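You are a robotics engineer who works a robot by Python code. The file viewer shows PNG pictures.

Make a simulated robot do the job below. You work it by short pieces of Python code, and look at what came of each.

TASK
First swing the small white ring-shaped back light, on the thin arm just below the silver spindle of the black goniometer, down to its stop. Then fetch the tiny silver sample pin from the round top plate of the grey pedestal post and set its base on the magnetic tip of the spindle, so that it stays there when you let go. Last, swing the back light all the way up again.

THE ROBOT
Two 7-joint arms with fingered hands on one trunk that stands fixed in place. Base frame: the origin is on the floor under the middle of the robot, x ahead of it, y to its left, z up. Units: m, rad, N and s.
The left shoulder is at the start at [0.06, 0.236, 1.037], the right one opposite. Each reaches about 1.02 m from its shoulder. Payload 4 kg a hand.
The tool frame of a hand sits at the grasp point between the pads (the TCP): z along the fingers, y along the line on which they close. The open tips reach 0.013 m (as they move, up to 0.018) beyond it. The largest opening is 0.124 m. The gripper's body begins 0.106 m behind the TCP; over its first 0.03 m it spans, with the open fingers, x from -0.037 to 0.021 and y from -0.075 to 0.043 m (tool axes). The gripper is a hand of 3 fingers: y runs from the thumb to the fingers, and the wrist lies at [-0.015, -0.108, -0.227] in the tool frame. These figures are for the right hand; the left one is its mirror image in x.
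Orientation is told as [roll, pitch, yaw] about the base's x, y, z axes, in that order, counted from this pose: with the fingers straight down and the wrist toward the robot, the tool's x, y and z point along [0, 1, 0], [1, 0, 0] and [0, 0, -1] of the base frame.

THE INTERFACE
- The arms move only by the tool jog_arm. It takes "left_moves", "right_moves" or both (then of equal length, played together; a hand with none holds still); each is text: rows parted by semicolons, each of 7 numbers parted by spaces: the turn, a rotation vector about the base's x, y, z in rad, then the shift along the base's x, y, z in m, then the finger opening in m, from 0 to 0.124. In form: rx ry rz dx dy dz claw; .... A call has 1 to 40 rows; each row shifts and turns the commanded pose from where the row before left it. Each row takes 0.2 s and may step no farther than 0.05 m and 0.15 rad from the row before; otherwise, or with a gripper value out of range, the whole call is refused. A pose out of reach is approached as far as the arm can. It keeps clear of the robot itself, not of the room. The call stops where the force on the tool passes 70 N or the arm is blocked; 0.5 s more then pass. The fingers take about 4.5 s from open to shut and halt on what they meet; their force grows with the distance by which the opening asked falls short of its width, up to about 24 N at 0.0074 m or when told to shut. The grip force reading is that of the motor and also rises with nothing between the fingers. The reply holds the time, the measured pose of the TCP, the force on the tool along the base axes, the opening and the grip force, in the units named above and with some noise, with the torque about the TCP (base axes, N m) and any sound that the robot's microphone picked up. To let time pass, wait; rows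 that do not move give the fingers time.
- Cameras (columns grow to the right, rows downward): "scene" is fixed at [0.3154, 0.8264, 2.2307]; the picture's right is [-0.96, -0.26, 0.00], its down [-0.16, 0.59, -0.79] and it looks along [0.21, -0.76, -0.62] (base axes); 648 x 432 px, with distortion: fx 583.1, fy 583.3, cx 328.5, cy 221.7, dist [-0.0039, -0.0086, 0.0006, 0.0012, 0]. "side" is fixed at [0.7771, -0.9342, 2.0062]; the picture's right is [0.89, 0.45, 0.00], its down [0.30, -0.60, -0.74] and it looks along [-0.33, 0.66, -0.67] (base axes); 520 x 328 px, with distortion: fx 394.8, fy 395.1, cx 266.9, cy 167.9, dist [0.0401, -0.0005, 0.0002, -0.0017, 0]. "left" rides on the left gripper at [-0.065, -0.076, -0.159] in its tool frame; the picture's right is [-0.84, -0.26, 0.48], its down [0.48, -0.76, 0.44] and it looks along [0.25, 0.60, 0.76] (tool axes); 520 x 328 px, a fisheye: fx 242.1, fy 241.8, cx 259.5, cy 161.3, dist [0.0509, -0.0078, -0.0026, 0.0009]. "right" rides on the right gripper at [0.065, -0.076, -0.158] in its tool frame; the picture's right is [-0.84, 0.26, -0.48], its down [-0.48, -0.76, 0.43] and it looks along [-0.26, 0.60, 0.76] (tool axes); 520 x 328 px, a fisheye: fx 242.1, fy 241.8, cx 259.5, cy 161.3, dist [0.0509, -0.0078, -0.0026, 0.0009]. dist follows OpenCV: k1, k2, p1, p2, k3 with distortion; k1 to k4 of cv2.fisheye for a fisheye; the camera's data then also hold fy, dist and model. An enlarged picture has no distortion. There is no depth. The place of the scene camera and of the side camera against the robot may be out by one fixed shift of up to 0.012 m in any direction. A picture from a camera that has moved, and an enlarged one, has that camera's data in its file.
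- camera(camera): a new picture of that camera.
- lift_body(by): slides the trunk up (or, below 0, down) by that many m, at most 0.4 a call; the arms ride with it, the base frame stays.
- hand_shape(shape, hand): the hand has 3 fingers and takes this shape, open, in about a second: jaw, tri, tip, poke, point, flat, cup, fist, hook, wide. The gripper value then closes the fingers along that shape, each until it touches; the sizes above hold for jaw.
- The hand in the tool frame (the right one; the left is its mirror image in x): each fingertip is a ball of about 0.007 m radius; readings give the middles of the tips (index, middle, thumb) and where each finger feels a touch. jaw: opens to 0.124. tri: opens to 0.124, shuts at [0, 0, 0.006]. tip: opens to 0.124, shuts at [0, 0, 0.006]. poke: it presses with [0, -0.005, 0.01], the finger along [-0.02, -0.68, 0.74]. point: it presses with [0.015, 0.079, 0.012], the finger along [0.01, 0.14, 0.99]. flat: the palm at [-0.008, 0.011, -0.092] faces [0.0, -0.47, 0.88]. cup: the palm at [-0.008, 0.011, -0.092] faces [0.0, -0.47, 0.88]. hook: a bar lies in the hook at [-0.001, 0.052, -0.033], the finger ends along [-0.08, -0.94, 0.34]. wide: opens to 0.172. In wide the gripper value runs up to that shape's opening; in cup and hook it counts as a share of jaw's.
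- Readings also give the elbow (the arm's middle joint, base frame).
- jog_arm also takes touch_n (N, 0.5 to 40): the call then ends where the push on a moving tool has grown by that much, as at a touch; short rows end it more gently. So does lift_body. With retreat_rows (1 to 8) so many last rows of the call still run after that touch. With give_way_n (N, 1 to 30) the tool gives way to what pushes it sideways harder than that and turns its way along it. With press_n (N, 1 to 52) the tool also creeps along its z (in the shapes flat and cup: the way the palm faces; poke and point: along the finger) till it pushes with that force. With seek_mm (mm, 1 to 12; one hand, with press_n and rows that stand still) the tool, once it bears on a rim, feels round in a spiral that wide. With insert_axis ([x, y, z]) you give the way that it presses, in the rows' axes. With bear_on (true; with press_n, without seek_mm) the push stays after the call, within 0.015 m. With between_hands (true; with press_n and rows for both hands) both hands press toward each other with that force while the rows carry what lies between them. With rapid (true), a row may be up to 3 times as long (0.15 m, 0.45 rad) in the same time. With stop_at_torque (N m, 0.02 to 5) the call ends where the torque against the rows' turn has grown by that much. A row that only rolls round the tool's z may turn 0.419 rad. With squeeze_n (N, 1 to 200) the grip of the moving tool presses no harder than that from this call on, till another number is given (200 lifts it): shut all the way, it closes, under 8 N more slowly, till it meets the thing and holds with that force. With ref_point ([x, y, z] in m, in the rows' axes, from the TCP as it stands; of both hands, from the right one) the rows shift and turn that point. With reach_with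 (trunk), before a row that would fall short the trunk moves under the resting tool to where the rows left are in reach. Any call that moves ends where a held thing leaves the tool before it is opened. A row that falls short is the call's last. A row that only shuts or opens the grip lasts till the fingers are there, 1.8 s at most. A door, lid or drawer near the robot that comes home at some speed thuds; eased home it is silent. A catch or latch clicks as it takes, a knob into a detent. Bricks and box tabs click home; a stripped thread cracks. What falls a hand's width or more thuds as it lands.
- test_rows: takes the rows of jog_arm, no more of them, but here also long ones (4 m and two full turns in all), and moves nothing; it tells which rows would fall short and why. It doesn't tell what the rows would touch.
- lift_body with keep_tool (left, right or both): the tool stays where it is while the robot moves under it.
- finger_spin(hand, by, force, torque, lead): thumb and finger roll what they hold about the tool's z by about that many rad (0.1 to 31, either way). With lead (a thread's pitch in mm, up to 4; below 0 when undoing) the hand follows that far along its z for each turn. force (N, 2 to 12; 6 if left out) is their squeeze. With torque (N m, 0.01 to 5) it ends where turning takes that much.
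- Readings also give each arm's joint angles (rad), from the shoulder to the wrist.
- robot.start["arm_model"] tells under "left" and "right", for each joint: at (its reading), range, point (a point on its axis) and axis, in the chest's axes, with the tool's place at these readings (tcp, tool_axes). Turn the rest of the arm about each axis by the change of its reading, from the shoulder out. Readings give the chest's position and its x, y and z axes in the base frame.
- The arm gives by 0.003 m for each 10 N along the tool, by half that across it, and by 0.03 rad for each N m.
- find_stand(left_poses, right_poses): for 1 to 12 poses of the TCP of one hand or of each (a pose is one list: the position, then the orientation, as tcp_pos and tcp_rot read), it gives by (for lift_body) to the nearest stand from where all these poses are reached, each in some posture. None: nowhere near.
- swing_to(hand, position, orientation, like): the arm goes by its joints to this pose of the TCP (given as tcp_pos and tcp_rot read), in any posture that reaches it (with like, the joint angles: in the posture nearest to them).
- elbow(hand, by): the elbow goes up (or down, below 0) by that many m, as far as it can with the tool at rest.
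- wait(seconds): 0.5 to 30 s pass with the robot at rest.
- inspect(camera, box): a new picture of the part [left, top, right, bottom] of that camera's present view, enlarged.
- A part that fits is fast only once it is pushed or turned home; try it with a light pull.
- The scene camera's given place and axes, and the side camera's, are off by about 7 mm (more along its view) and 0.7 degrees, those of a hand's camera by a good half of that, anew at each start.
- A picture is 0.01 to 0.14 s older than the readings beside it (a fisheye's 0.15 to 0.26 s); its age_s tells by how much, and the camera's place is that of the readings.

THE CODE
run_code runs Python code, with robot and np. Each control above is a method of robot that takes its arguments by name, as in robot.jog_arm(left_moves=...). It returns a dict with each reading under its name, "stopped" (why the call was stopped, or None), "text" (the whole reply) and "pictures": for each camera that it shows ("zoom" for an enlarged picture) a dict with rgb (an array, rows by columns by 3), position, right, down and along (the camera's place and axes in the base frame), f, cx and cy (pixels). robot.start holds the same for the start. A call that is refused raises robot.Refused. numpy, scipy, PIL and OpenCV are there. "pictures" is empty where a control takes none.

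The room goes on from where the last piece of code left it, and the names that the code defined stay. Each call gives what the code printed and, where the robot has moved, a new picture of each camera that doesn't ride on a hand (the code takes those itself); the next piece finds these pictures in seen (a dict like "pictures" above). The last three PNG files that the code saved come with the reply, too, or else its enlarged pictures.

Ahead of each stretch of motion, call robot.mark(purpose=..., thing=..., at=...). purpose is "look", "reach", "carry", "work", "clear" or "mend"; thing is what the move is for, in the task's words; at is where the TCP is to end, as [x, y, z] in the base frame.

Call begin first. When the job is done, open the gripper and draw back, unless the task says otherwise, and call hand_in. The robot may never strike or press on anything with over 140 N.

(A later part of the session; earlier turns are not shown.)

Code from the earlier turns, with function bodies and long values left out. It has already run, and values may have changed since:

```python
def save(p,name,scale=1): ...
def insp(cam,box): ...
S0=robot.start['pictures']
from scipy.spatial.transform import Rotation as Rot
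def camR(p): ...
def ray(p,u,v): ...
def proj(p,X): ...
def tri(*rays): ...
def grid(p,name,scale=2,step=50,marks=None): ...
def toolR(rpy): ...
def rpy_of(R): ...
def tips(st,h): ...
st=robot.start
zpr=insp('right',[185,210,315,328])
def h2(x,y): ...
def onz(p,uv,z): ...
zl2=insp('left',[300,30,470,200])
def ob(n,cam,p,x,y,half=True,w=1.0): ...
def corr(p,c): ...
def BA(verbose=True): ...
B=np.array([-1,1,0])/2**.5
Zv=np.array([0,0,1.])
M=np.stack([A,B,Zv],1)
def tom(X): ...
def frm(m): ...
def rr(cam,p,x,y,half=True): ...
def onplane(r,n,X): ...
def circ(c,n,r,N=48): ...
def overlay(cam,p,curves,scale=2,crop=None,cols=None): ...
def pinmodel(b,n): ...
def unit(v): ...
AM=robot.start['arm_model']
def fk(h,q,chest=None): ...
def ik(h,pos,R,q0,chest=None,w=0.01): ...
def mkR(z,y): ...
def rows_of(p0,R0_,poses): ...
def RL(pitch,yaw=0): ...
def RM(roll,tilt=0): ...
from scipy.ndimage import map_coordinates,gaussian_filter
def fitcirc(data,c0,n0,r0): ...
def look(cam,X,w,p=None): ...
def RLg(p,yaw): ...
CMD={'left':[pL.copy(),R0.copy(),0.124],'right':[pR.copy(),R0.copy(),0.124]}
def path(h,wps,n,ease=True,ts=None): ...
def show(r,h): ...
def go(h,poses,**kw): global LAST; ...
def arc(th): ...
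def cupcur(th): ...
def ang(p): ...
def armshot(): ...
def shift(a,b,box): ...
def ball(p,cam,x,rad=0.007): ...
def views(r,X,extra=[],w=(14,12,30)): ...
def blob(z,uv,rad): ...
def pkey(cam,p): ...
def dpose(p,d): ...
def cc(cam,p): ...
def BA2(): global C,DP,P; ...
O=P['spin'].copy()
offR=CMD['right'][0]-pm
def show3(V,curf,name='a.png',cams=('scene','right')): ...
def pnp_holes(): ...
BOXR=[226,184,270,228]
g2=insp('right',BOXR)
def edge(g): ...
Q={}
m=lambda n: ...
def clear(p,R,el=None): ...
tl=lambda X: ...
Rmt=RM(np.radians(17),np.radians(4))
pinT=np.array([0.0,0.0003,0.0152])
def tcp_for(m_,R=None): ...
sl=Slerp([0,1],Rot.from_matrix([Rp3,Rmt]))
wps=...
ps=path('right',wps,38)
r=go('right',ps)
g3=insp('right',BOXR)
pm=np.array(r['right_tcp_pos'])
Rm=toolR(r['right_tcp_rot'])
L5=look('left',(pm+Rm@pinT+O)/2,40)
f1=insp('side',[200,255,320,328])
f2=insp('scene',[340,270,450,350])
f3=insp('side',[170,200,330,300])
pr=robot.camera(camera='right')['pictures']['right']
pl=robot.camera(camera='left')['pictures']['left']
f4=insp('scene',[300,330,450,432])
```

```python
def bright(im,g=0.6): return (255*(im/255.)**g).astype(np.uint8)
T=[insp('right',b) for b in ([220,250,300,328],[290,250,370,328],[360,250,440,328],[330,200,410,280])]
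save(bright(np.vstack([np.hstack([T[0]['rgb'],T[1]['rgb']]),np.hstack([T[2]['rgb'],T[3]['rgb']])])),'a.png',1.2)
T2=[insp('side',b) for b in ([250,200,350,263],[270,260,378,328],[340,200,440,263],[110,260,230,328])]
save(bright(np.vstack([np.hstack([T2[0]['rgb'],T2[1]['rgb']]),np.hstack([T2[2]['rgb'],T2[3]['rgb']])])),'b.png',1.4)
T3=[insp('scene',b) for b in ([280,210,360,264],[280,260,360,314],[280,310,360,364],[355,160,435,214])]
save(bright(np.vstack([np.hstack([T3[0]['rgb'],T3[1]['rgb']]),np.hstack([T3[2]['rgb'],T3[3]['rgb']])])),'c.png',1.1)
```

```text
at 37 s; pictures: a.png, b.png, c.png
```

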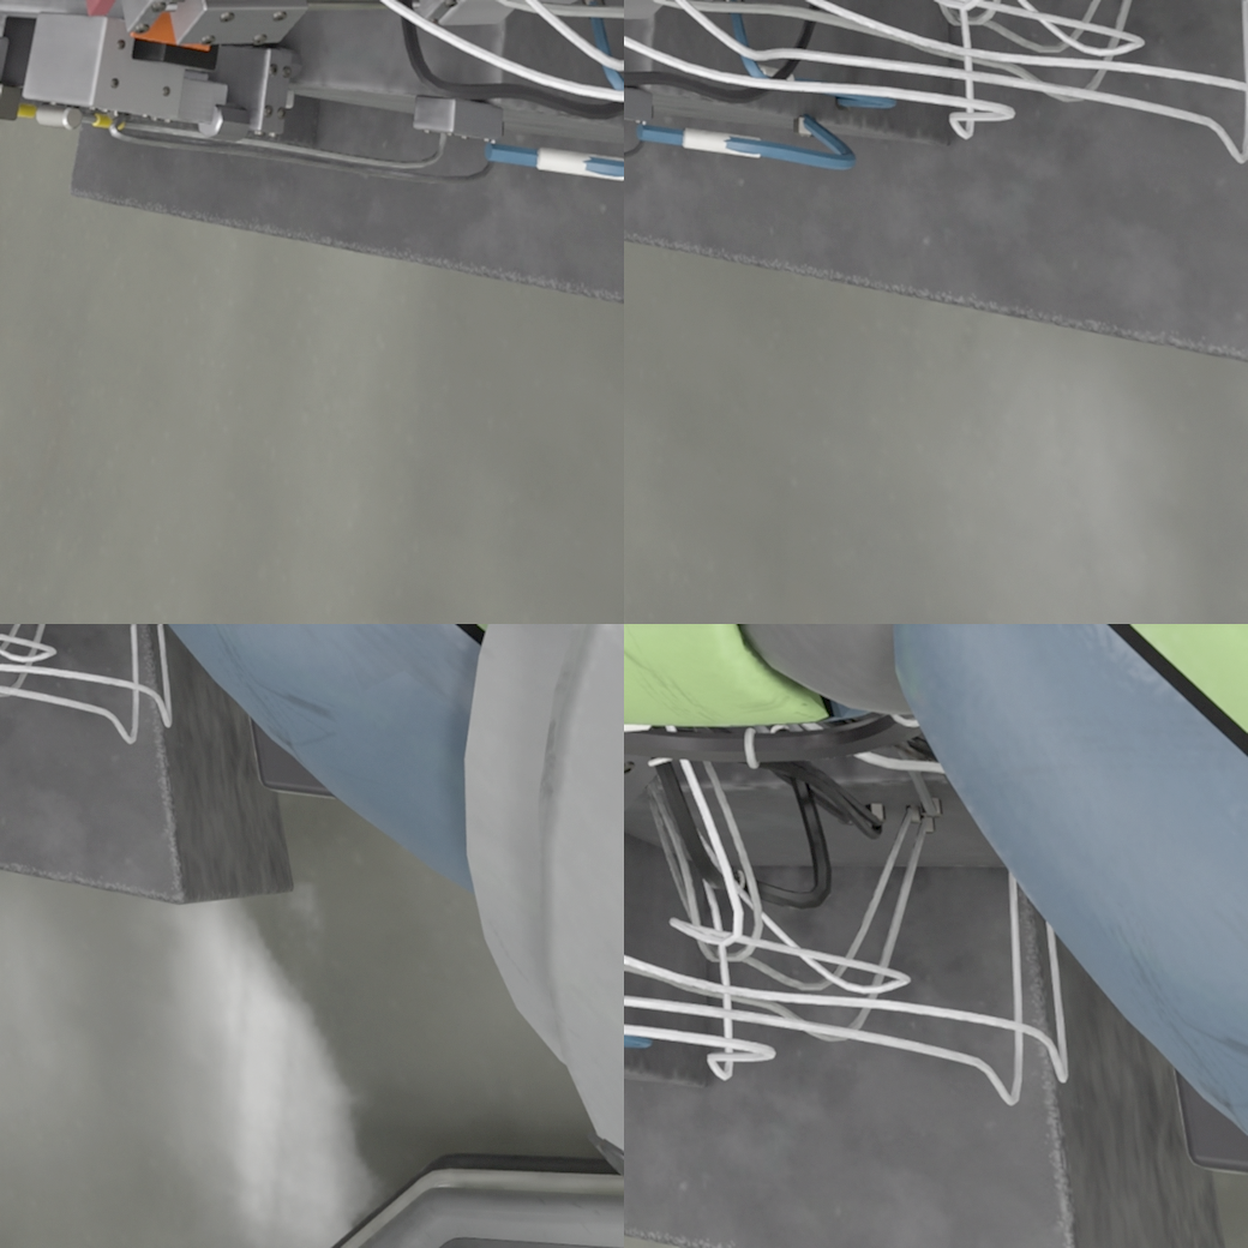

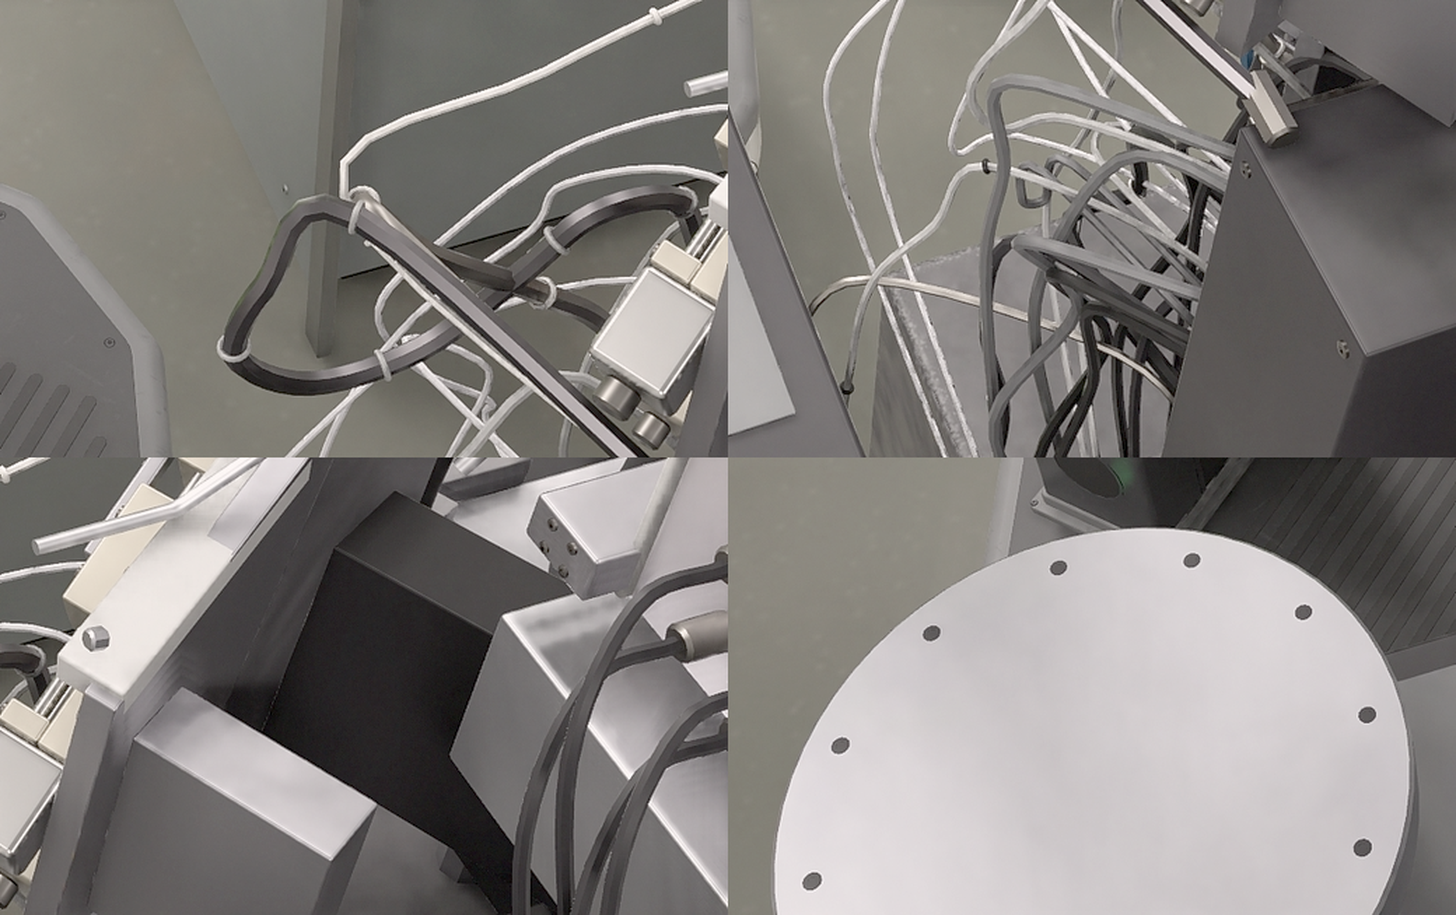

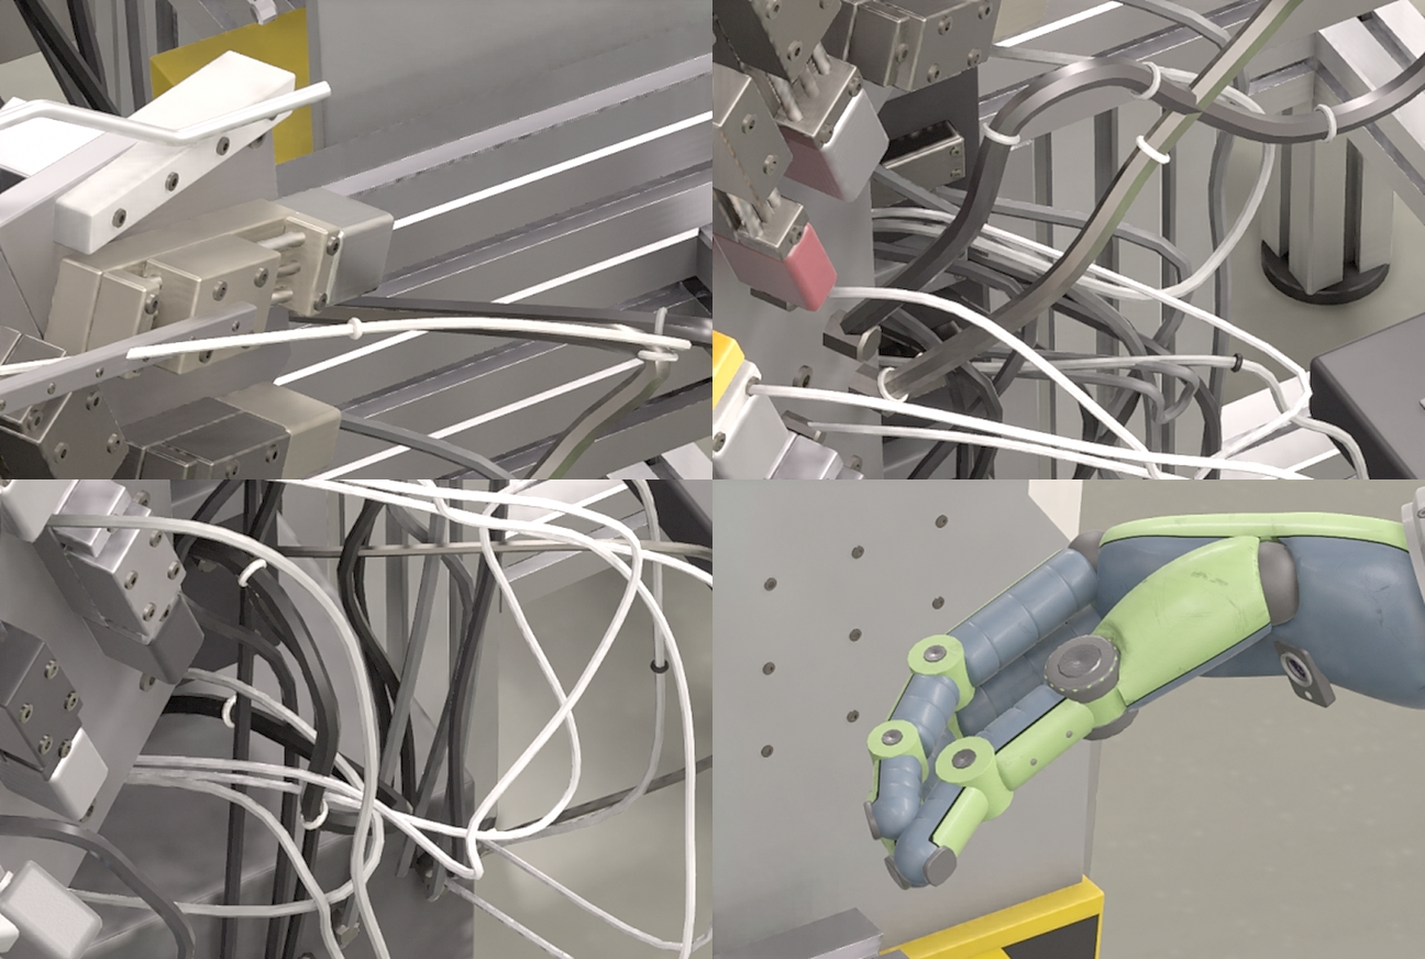

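```python
def avg(cam,n=4): return np.mean([robot.camera(camera=cam)['pictures'][cam]['rgb'].astype(float) for _ in range(n)],0)
out=[]
for cam in ['scene','side']:
    a=avg(cam).mean(2);b=S0[cam]['rgb'].astype(float).mean(2)
    d=a-b*np.median(a/np.maximum(b,1));d=gaussian_filter(d,0.7)-gaussian_filter(d,4)
    im=np.clip(128+d*10,0,255).astype(np.uint8);out.append(np.dstack([im]*3))
save(out[0],'a.png',2);save(out[1],'b.png',2)
T3=[insp('scene',b) for b in ([440,290,560,370],[440,350,560,430],[470,210,590,290],[395,185,500,255])]
save(bright(np.vstack([np.hstack([T3[0]['rgb'],T3[1]['rgb']]),np.hstack([T3[2]['rgb'],T3[3]['rgb']])]),.8),'c.png',1.1)
```

```text
at 37 s; pictures: a.png, b.png, c.png
```

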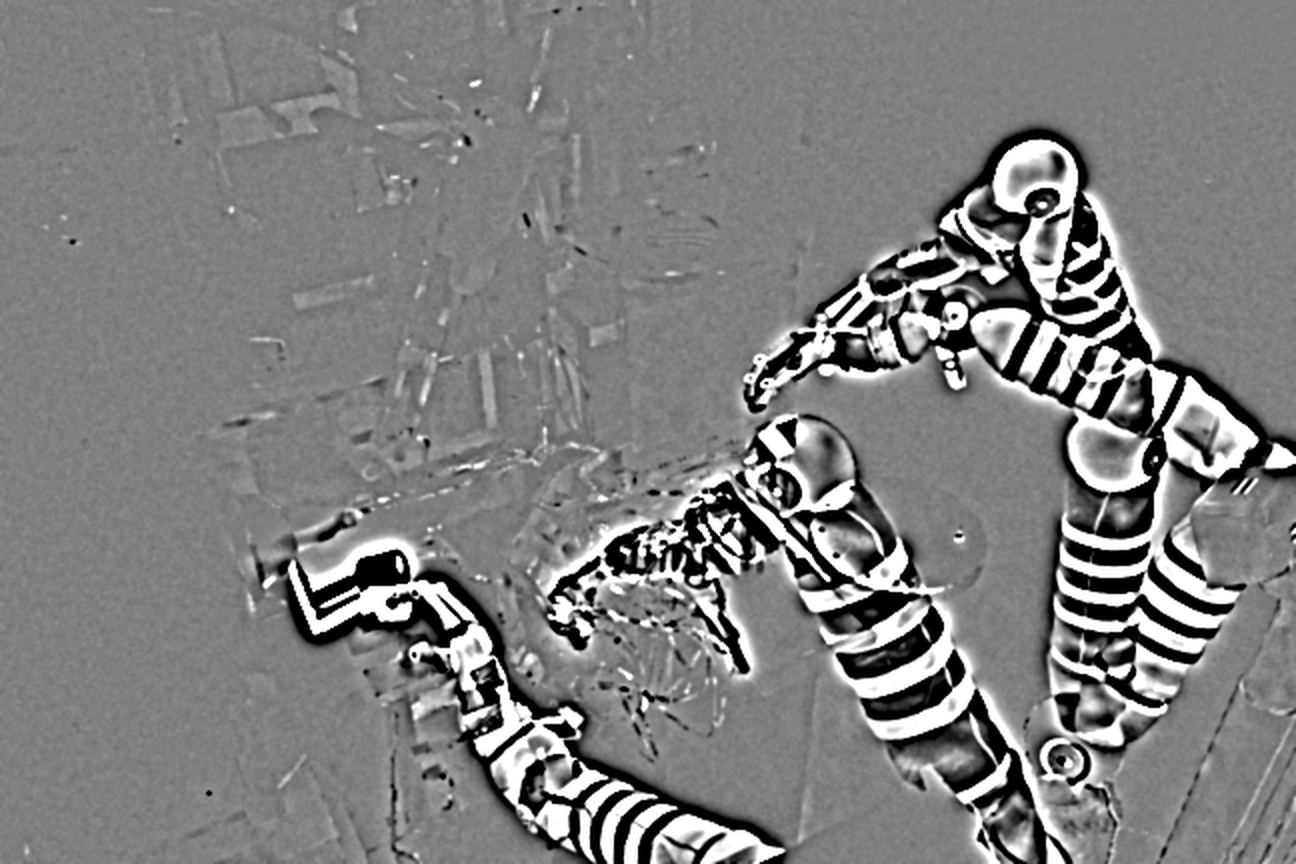

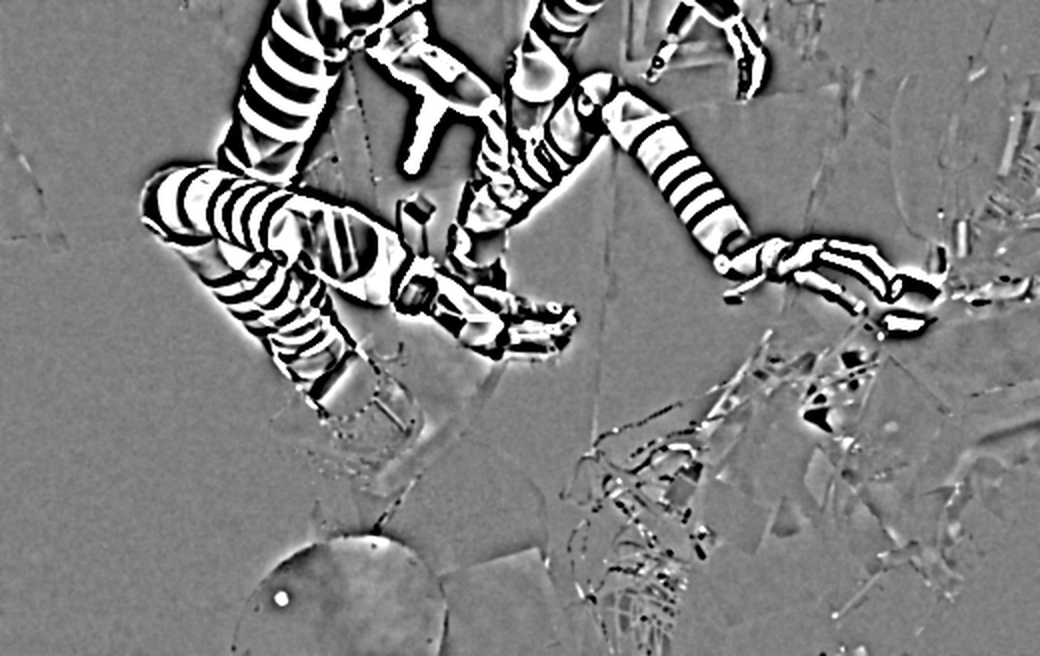

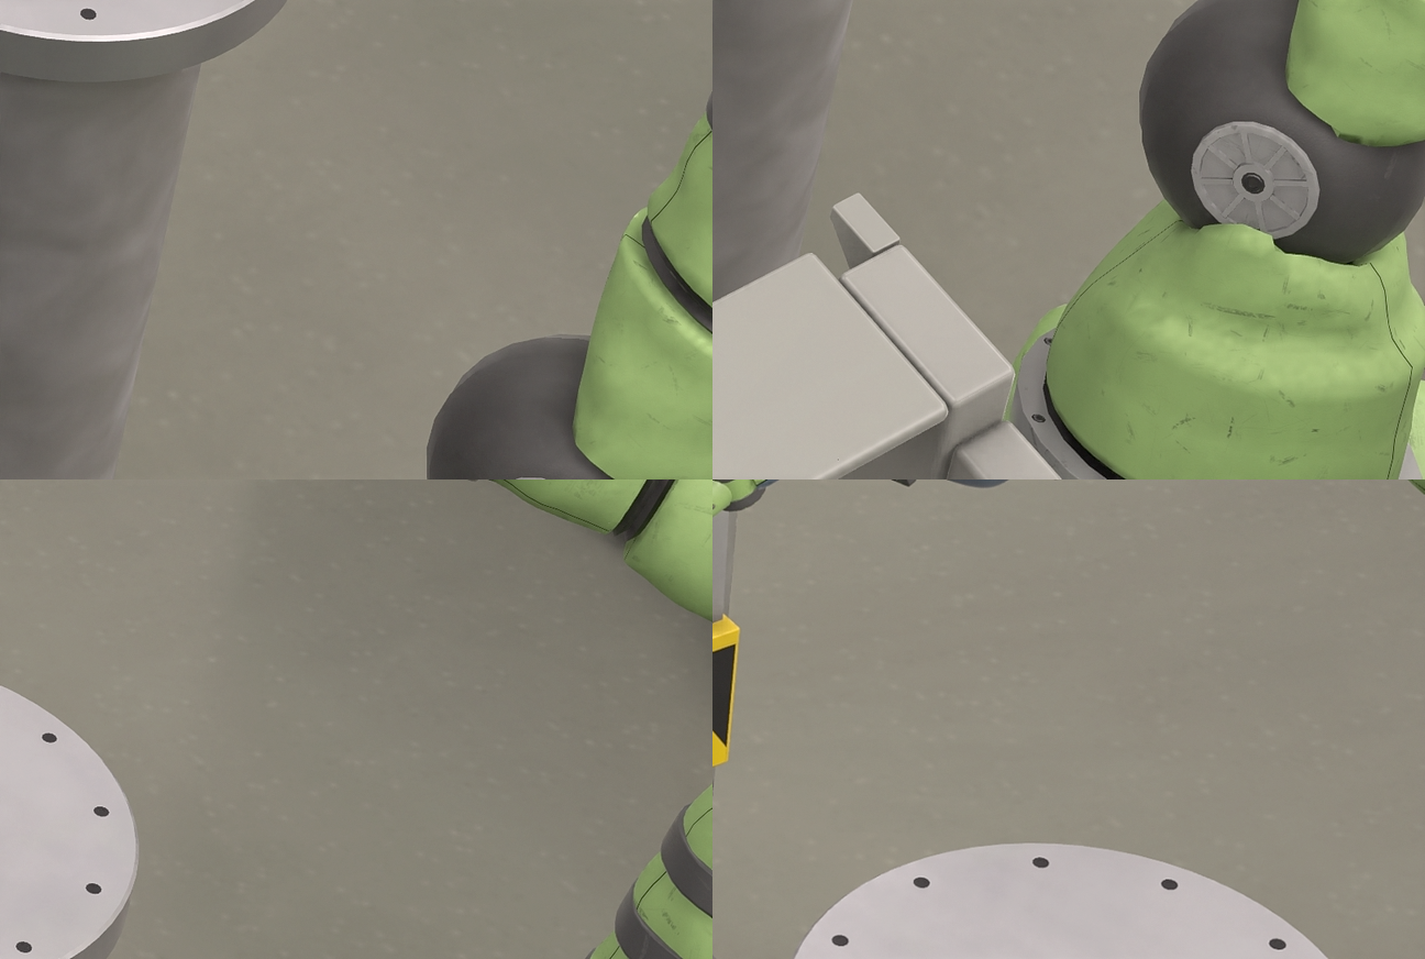

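```python
tl_=np.array([0.43,-0.25,1.33])
robot.mark(purpose='mend',thing='sample pin',at=tl_.tolist())
ps=path('right',[(tl_,toolR([0,0,np.radians(-35)]),0.03)],15)
print(robot.test_rows(right_moves=rows_of(*CMD['right'][:2],ps))['text'],min(clear(p,R)[0] for p,R,g in ps))
r=go('right',ps)
pr=robot.camera(camera='right')['pictures']['right'];grid(pr,'a.png')
```

```text
every row is in reach
right fingertips at the last pose, as now bent (base frame): [[0.438, -0.248, 1.325], [0.428, -0.26, 1.324], [0.423, -0.246, 1.321]] (0.1267, 'mid2', 'hose')
t 41.0 stopped None
 pos [ 0.4299 -0.2493  1.3299] m [ 0.4658  0.1792 -0.0681] rot [0.002, 0.001, -0.612] cmd [ 0.43 -0.25  1.33] [ 0.      0.     -0.6109]
  right_contact_force [-0.6, -0.4, 0.5]
  right_moment [0.01, 0.01, 0.01]
  right_finger_gap 0.029
  right_grip_force 0.0
  right_shape jaw
  right_fingertips [[0.0077, 0.022, 0.0053], [-0.0086, 0.0218, 0.0055], [0.0004, -0.023, 0.0086]]
  right_joint angles [0.56, -0.309, 0.902, 1.62, -0.593, 1.407, 0.876]
  right_elbow [-0.0072, -0.2926, 1.4268]
  right joints allow a turn about the tool's z of [1.396, -2.443]
  trunk travel left (down, up) [-0.4, 0.19]
  chest position [0.0027, -0.0007, 1.0367]
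at 41 s; pictures: scene, side, a.png
```

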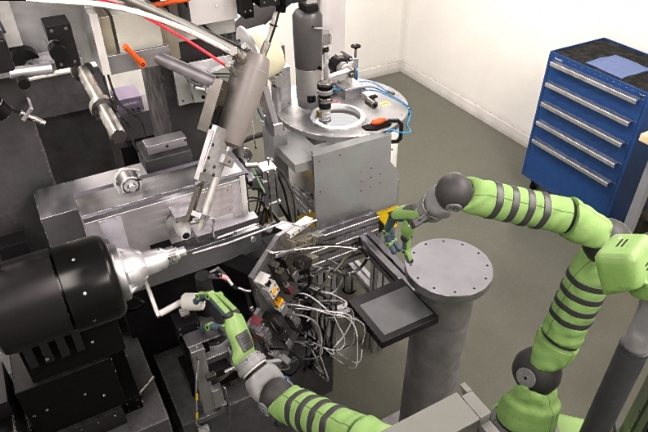

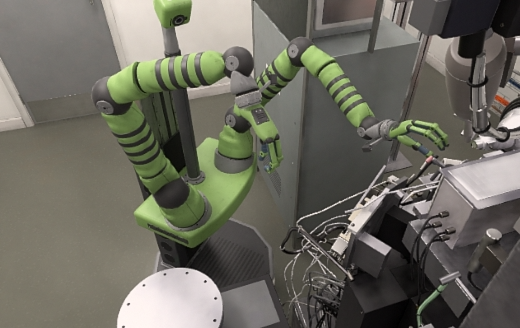

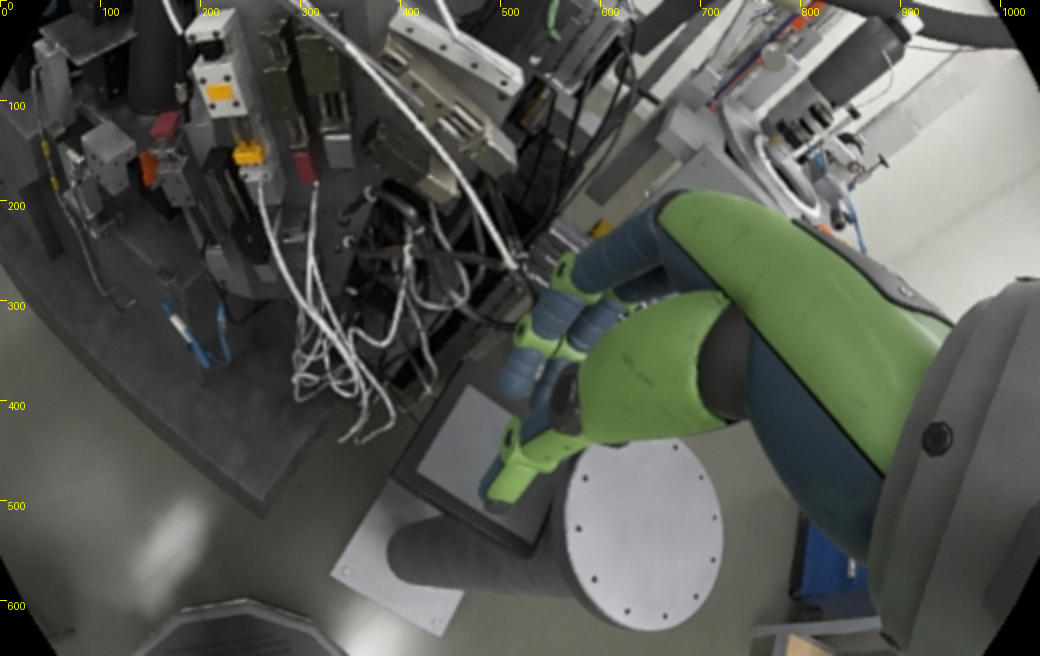

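```python
def tiles(cam,boxes,name,g=0.65,s=1.2):
    T=[insp(cam,b) for b in boxes]
    save(bright(np.vstack([np.hstack([T[0]['rgb'],T[1]['rgb']]),np.hstack([T[2]['rgb'],T[3]['rgb']])]),g),name,s);return T
TA=tiles('right',([130,190,190,250],[180,170,240,230],[120,245,185,310],[170,245,240,320]),'a.png')
TB=tiles('right',([10,170,90,250],[70,170,150,250],[30,245,110,325],[220,280,300,328]),'b.png')
TC=tiles('right',([140,130,200,190],[195,120,255,180],[200,190,290,280],[330,230,420,320]),'c.png')
```

```text
at 41 s; pictures: a.png, b.png, c.png
```

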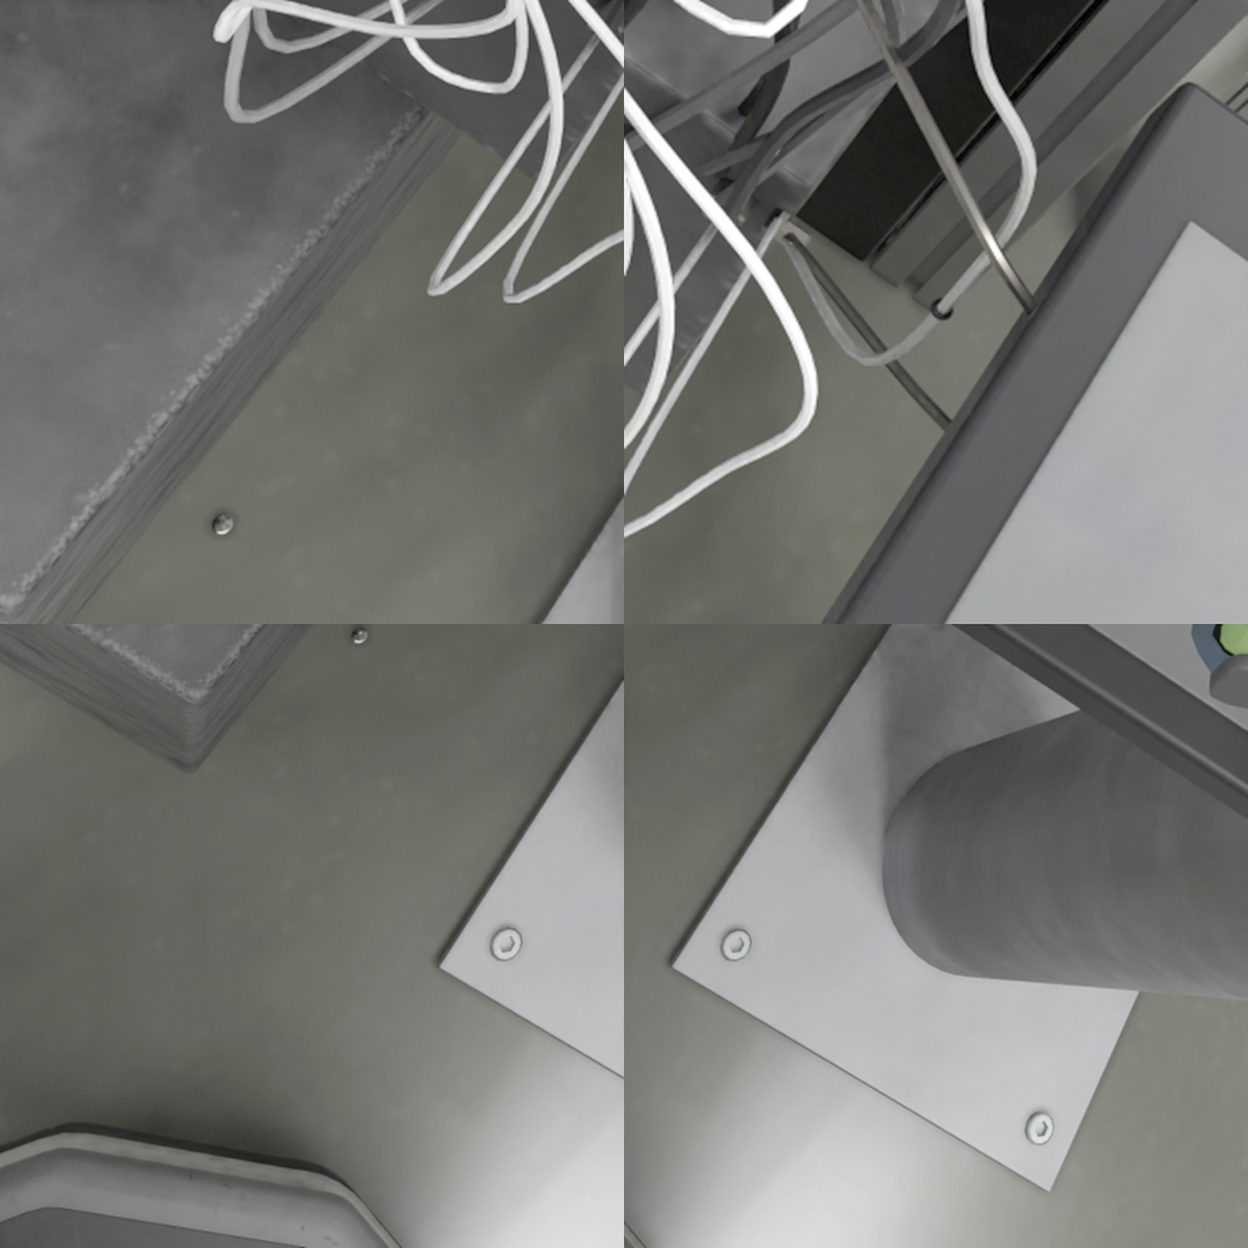

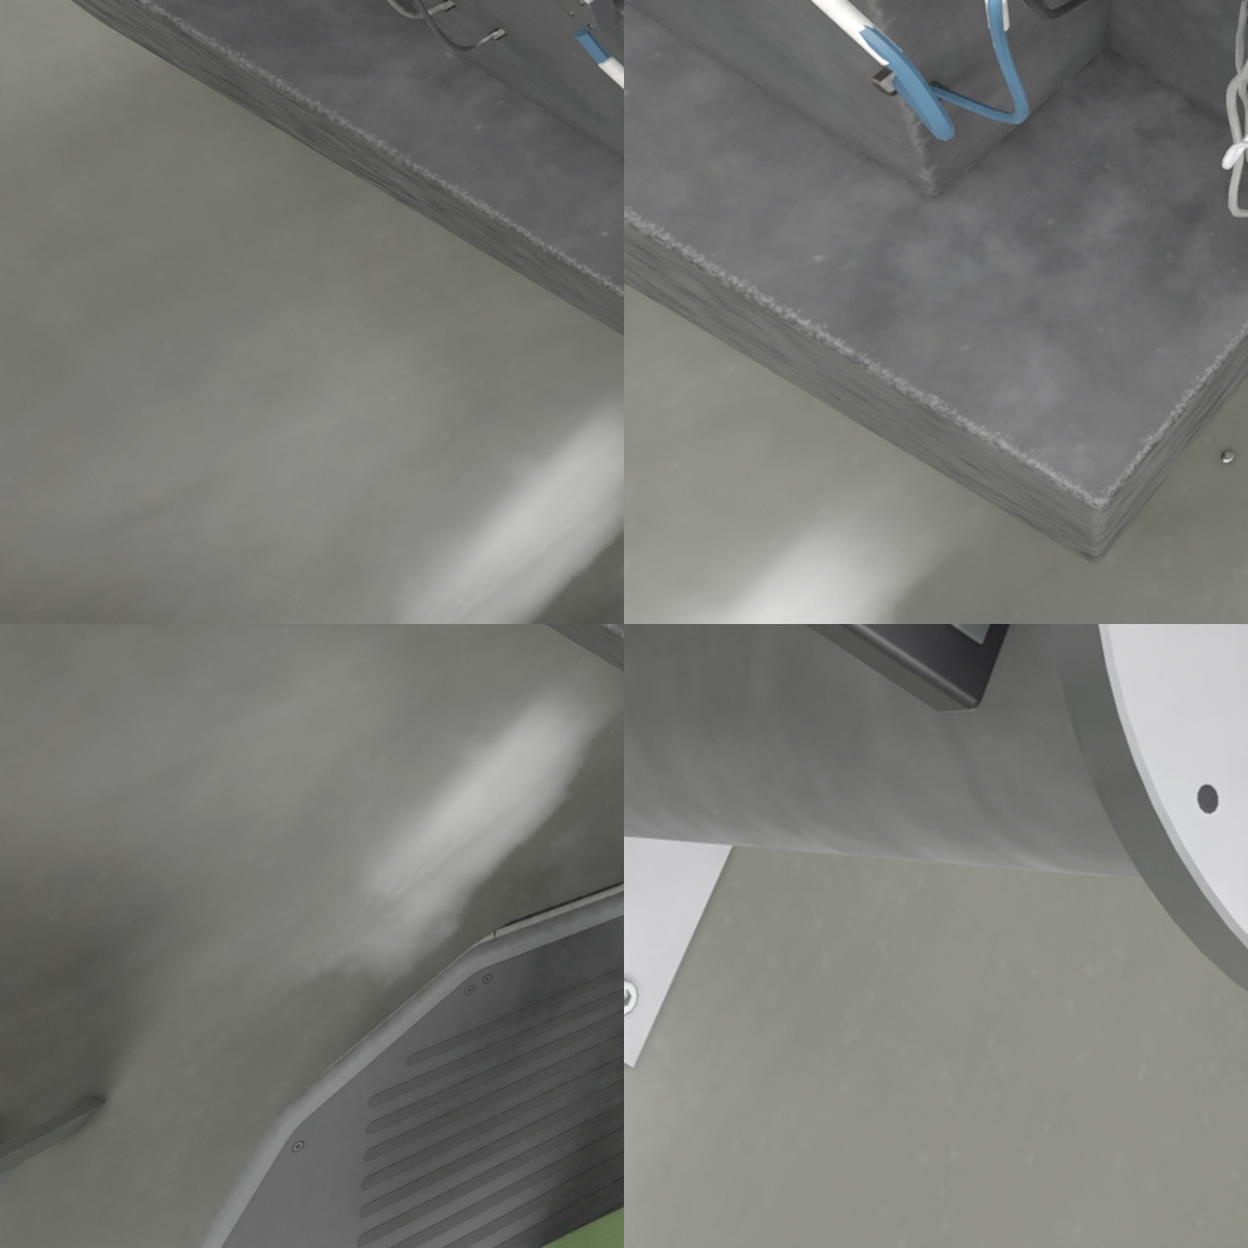

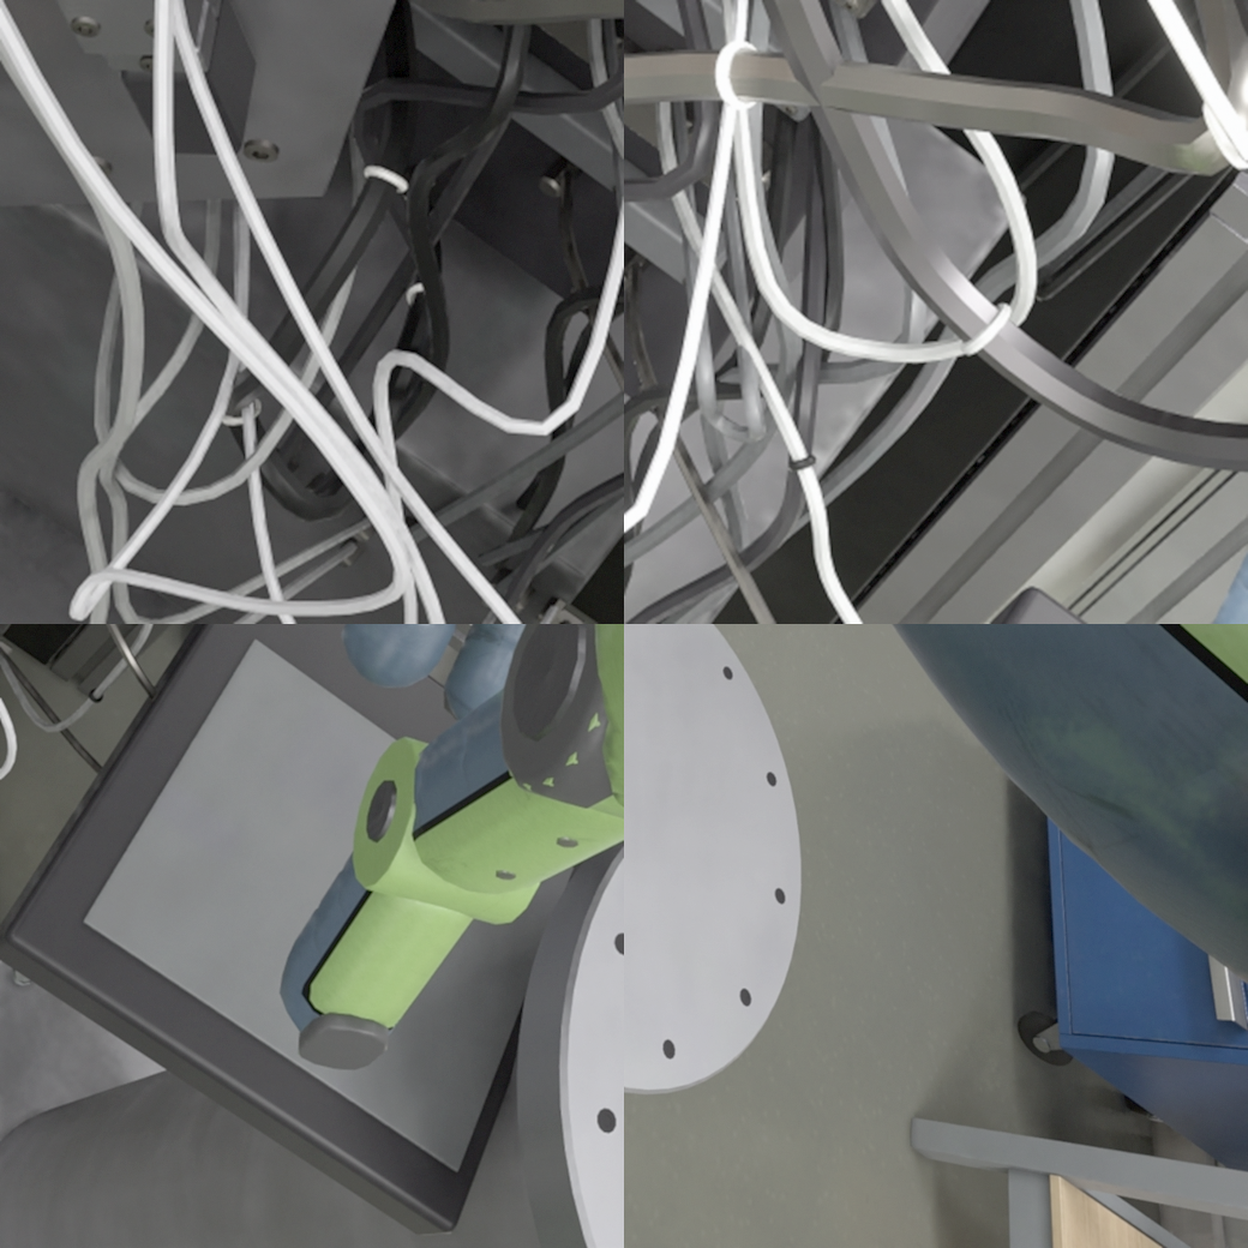

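```python
def tp(T,x,y,s=1.2):
    x/=s;y/=s;i=int(y>=520)*2+int(x>=520);return T[i],(x%520,y%520)
def fl(T,x,y,z=0,cam='right'):
    p,uv=tp(T,x,y);return onz(cc(cam,p),uv,z)
pf=fl(TA,222,523);print('pin',pf,tom(pf))
bc=fl(TA,190,772);print('block floor corner',bc,tom(bc))
print('block floor far',tom(fl(TA,463,128)))
p,uv=tp(TA,195,697);X,e=tri(ray(cc('right',p),*uv),(bc,Zv));print('block top corner',X,e);btop=X[2]
print('ped plate corner',fl(TA,440,966,0.01),tom(fl(TA,440,966,0.01)),fl(TA,1049,1190,0.01))
print('post foot',fl(TB,105,1100))
for nm,a,b in [('base screw1',(469,990),(632,463)),('base screw2',(297,1146),(617,310))]:
    p,uv=tp(TB,*a);print(nm,tri(ray(cc('right',p),*uv),rr('side',f3,*b)))
zf=look('right',pf,6,pr);print(zf['f']);save(bright(zf['rgb'][220:300,220:300]),'a.png',8)
for yw in (-45,0,30):
  for pit in (0,20,37):
    R=toolR([0,np.radians(pit),np.radians(yw)])
    print(yw,pit,'R',robot.find_stand(right_poses=[[*(pf+Zv*0.014),*rpy_of(R)]])['text'],'| L',robot.find_stand(left_poses=[[*(pf+Zv*0.014),*rpy_of(R)]])['text'])
```

```text
pin [ 0.585  -0.2889  0.    ] [ 0.3841  0.0415 -1.398 ]
block floor corner [ 0.5125 -0.1621  0.    ] [ 0.3458  0.1825 -1.398 ]
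block floor far [ 0.3462 -0.256  -1.398 ]
block top corner [ 0.5125 -0.1618  0.5042] [0.0004 0.0004]
ped plate corner [ 0.3209 -0.3194  0.01  ] [ 0.5924  0.2067 -1.388 ] [ 0.0525 -0.5895  0.01  ]
post foot [0.2706 0.4388 0.    ]
base screw1 (array([0.2679, 0.0799, 0.2653]), array([0.0014, 0.0014]))
base screw2 (array([0.1925, 0.2039, 0.2662]), array([0.0013, 0.0013]))
1939.8
-45 0 R by: -0.3 | L by: None
-45 20 R by: -0.3 | L by: None
-45 37 R by: -0.3 | L by: None
0 0 R by: -0.3 | L by: None
0 20 R by: -0.3 | L by: None
0 37 R by: None | L by: None
30 0 R by: -0.3 | L by: None
30 20 R by: -0.3 | L by: None
30 37 R by: None | L by: None
at 41 s; pictures: scene, side, a.png
```

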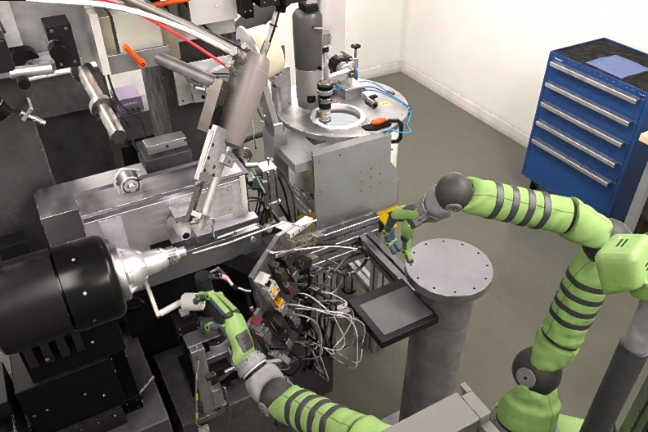

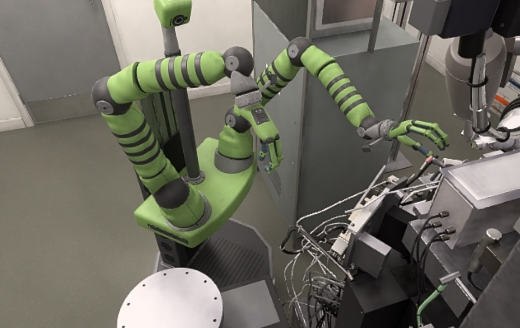

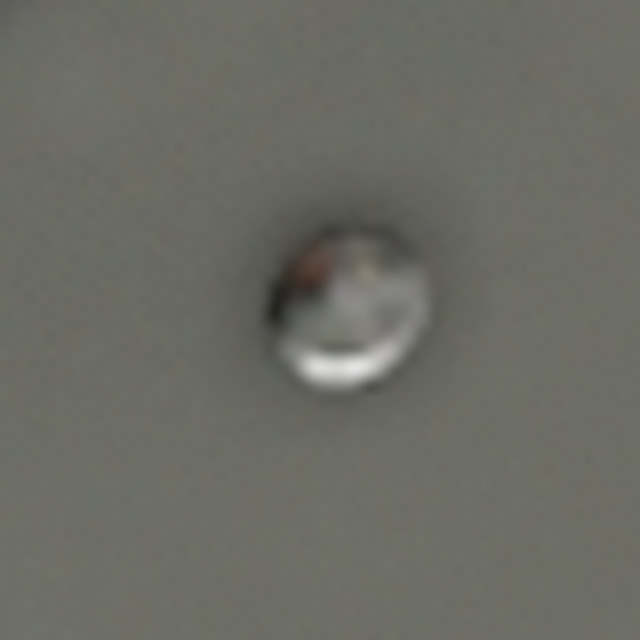

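```python
def rT(T,x,y): 
    p,uv=tp(T,x,y);return ray(cc('right',p),*uv)
def pm_(n,*rs):
    X,e=tri(*rs);Q[n]=tom(X);print(n,X,tom(X)[:2],e)
pm_('loop1',rT(TA,435,291),rr('scene',f4,467,321),rr('right',zpr,70,86))
pm_('loop2',rT(TA,510,298),rr('scene',f4,492,279),rr('right',zpr,105,115))
pm_('loop3',rT(TA,240,117),rr('scene',f4,243,434))
pm_('clip',rT(TA,941,309),rr('scene',f2,201,664),rr('side',f1,758,552))
pm_('knot2',rT(TA,222,35),rr('scene',f4,292,208),rr('side',f1,900,248))
pm_('blocktop',rT(TA,195,697),rr('left',S0['left'],866,459),rr('side',f1,803,415))
pm_('block2foot',rT(TB,932,195),rr('left',zl2,416,938))
pm_('block2back',rT(TB,1108,50),rr('left',zl2,461,822))
pm_('blue',rT(TB,945,135),rr('left',zl2,490,887))
for n,uv in [('tray1',(507,785)),('tray2',(1125,512)),('tray3',(131,333)),('tray4',(718,94))]:
    X=onz(cc('scene',f2),h2(*uv),0.931);Q[n]=tom(X);print(n,X,tom(X)[:2])
print('darkblock corner',[tom(onplane(rr('scene',f4,288,518),B,frm([0,b,0])))+[0,0,O[2]] for b in (-0.08,-0.1,-0.12)])
print('ped radius',np.linalg.norm(fl(TA,885,870,0.01)[:2]-[0.3215,-0.587]))
def RF(yaw,lean,tilt):
    return toolR([0,0,np.radians(yaw)])@Rot.from_rotvec([np.radians(tilt),0,0]).as_matrix()@Rot.from_rotvec([0,np.radians(lean),0]).as_matrix()
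Rf=RF(-45,30,5);print(M.T@Rf)
rng=np.random.default_rng(0)
for dz in (-0.3,-0.35,-0.4):
    ch=np.array(st['chest position'])+[0,0,dz];sols=[]
    for k in range(14):
        lo,hi=np.array(AM['right']['range']).T
        q,e=ik('right',pf+Zv*0.014,Rf,rng.uniform(lo,hi),ch,w=0.001)
        if e<0.002 and q[1]>0: sols.append(q)
    for q in sols[:6]: print(dz,np.round(q,2),fk('right',q,ch)[2][3])
```

```text
loop1 [ 0.5398 -0.2744  0.8377] [0.4058 0.0838] [0.0014 0.0024 0.001 ]
loop2 [ 0.535  -0.2971  0.834 ] [0.4253 0.0711] [0.0024 0.0038 0.0013]
loop3 [ 0.6104 -0.2292  0.8091] [0.324  0.0658] [0.0003 0.0003]
clip [ 0.5702 -0.3879  0.8686] [ 0.4646 -0.018 ] [0.0012 0.0002 0.001 ]
knot2 [ 0.5932 -0.2458  0.8968] [0.3479 0.0663] [0.0332 0.0122 0.0323]
blocktop [ 0.5079 -0.1602  0.5418] [0.3477 0.187 ] [0.0009 0.0066 0.007 ]
block2foot [ 0.7265 -0.0802  0.567 ] [0.1365 0.089 ] [0.0031 0.0031]
block2back [ 0.8208 -0.1855  0.5643] [ 0.1443 -0.0521] [0.0004 0.0004]
blue [ 0.6679 -0.1039  0.8202] [0.1947 0.1137] [0.0012 0.0012]
tray1 [ 0.4699 -0.3137  0.931 ] [0.4831 0.1054]
tray2 [ 0.3245 -0.4573  0.931 ] [0.6874 0.1067]
tray3 [ 0.6076 -0.4496  0.931 ] [ 0.4818 -0.0881]
tray4 [ 0.4634 -0.5947  0.931 ] [ 0.6863 -0.0887]
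darkblock corner [array([ 0.4263, -0.08  ,  0.523 ]), array([ 0.4378, -0.1   ,  0.4919]), array([ 0.4492, -0.12  ,  0.4608])]
ped radius 0.09031753491364404
[[-0.866   0.     -0.5   ]
 [-0.0436 -0.9962  0.0755]
 [ 0.4981 -0.0872 -0.8627]]
-0.3 [ 0.12  1.86 -0.55  1.36 -0.01 -0.82  1.1 ] [ 0.4281 -0.2483  0.5792]
-0.3 [ 1.22  1.96  0.72  1.36 -0.18 -0.67 -0.66] [ 0.2084 -0.4827  0.4593]
-0.3 [ 0.41  1.74 -0.22  1.36 -0.08 -0.81  0.66] [ 0.4116 -0.3505  0.5828]
-0.35 [ 0.53  1.6  -0.04  1.54 -0.08 -0.84  0.42] [ 0.4022 -0.4095  0.5715]
-0.35 [ 0.75  1.61  0.19  1.54 -0.1  -0.82  0.11] [ 0.3567 -0.4646  0.5452]
-0.35 [ 1.05  1.72  0.52  1.54 -0.1  -0.78 -0.36] [ 0.2721 -0.5101  0.4867]
-0.35 [ 0.14  1.7  -0.46  1.54 -0.04 -0.87  0.99] [ 0.4449 -0.276   0.5829]
-0.35 [ 1.43  2.06  0.95  1.54 -0.06 -0.74 -1.13] [ 0.1404 -0.4778  0.379 ]
-0.35 [ 0.61  1.6   0.04  1.54 -0.09 -0.83  0.31] [ 0.3875 -0.431   0.5636]
-0.4 [ 1.49  2.05  1.02  1.69  0.02 -0.84 -1.27] [ 0.1213 -0.4851  0.3305]
-0.4 [ 0.51  1.48 -0.03  1.69 -0.05 -0.87  0.4 ] [ 0.4094 -0.42    0.5691]
-0.4 [-0.42  2.05 -1.02  1.69 -0.01 -0.92  1.93] [ 0.3878 -0.0633  0.4849]
-0.4 [ 1.33  1.84  0.83  1.69 -0.   -0.84 -0.9 ] [ 0.1811 -0.5263  0.39  ]
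-0.4 [ 0.77  1.5   0.25  1.69 -0.04 -0.86  0.03] [ 0.3543 -0.4872  0.5335]
at 41 s; pictures: none, as the robot has not moved
```

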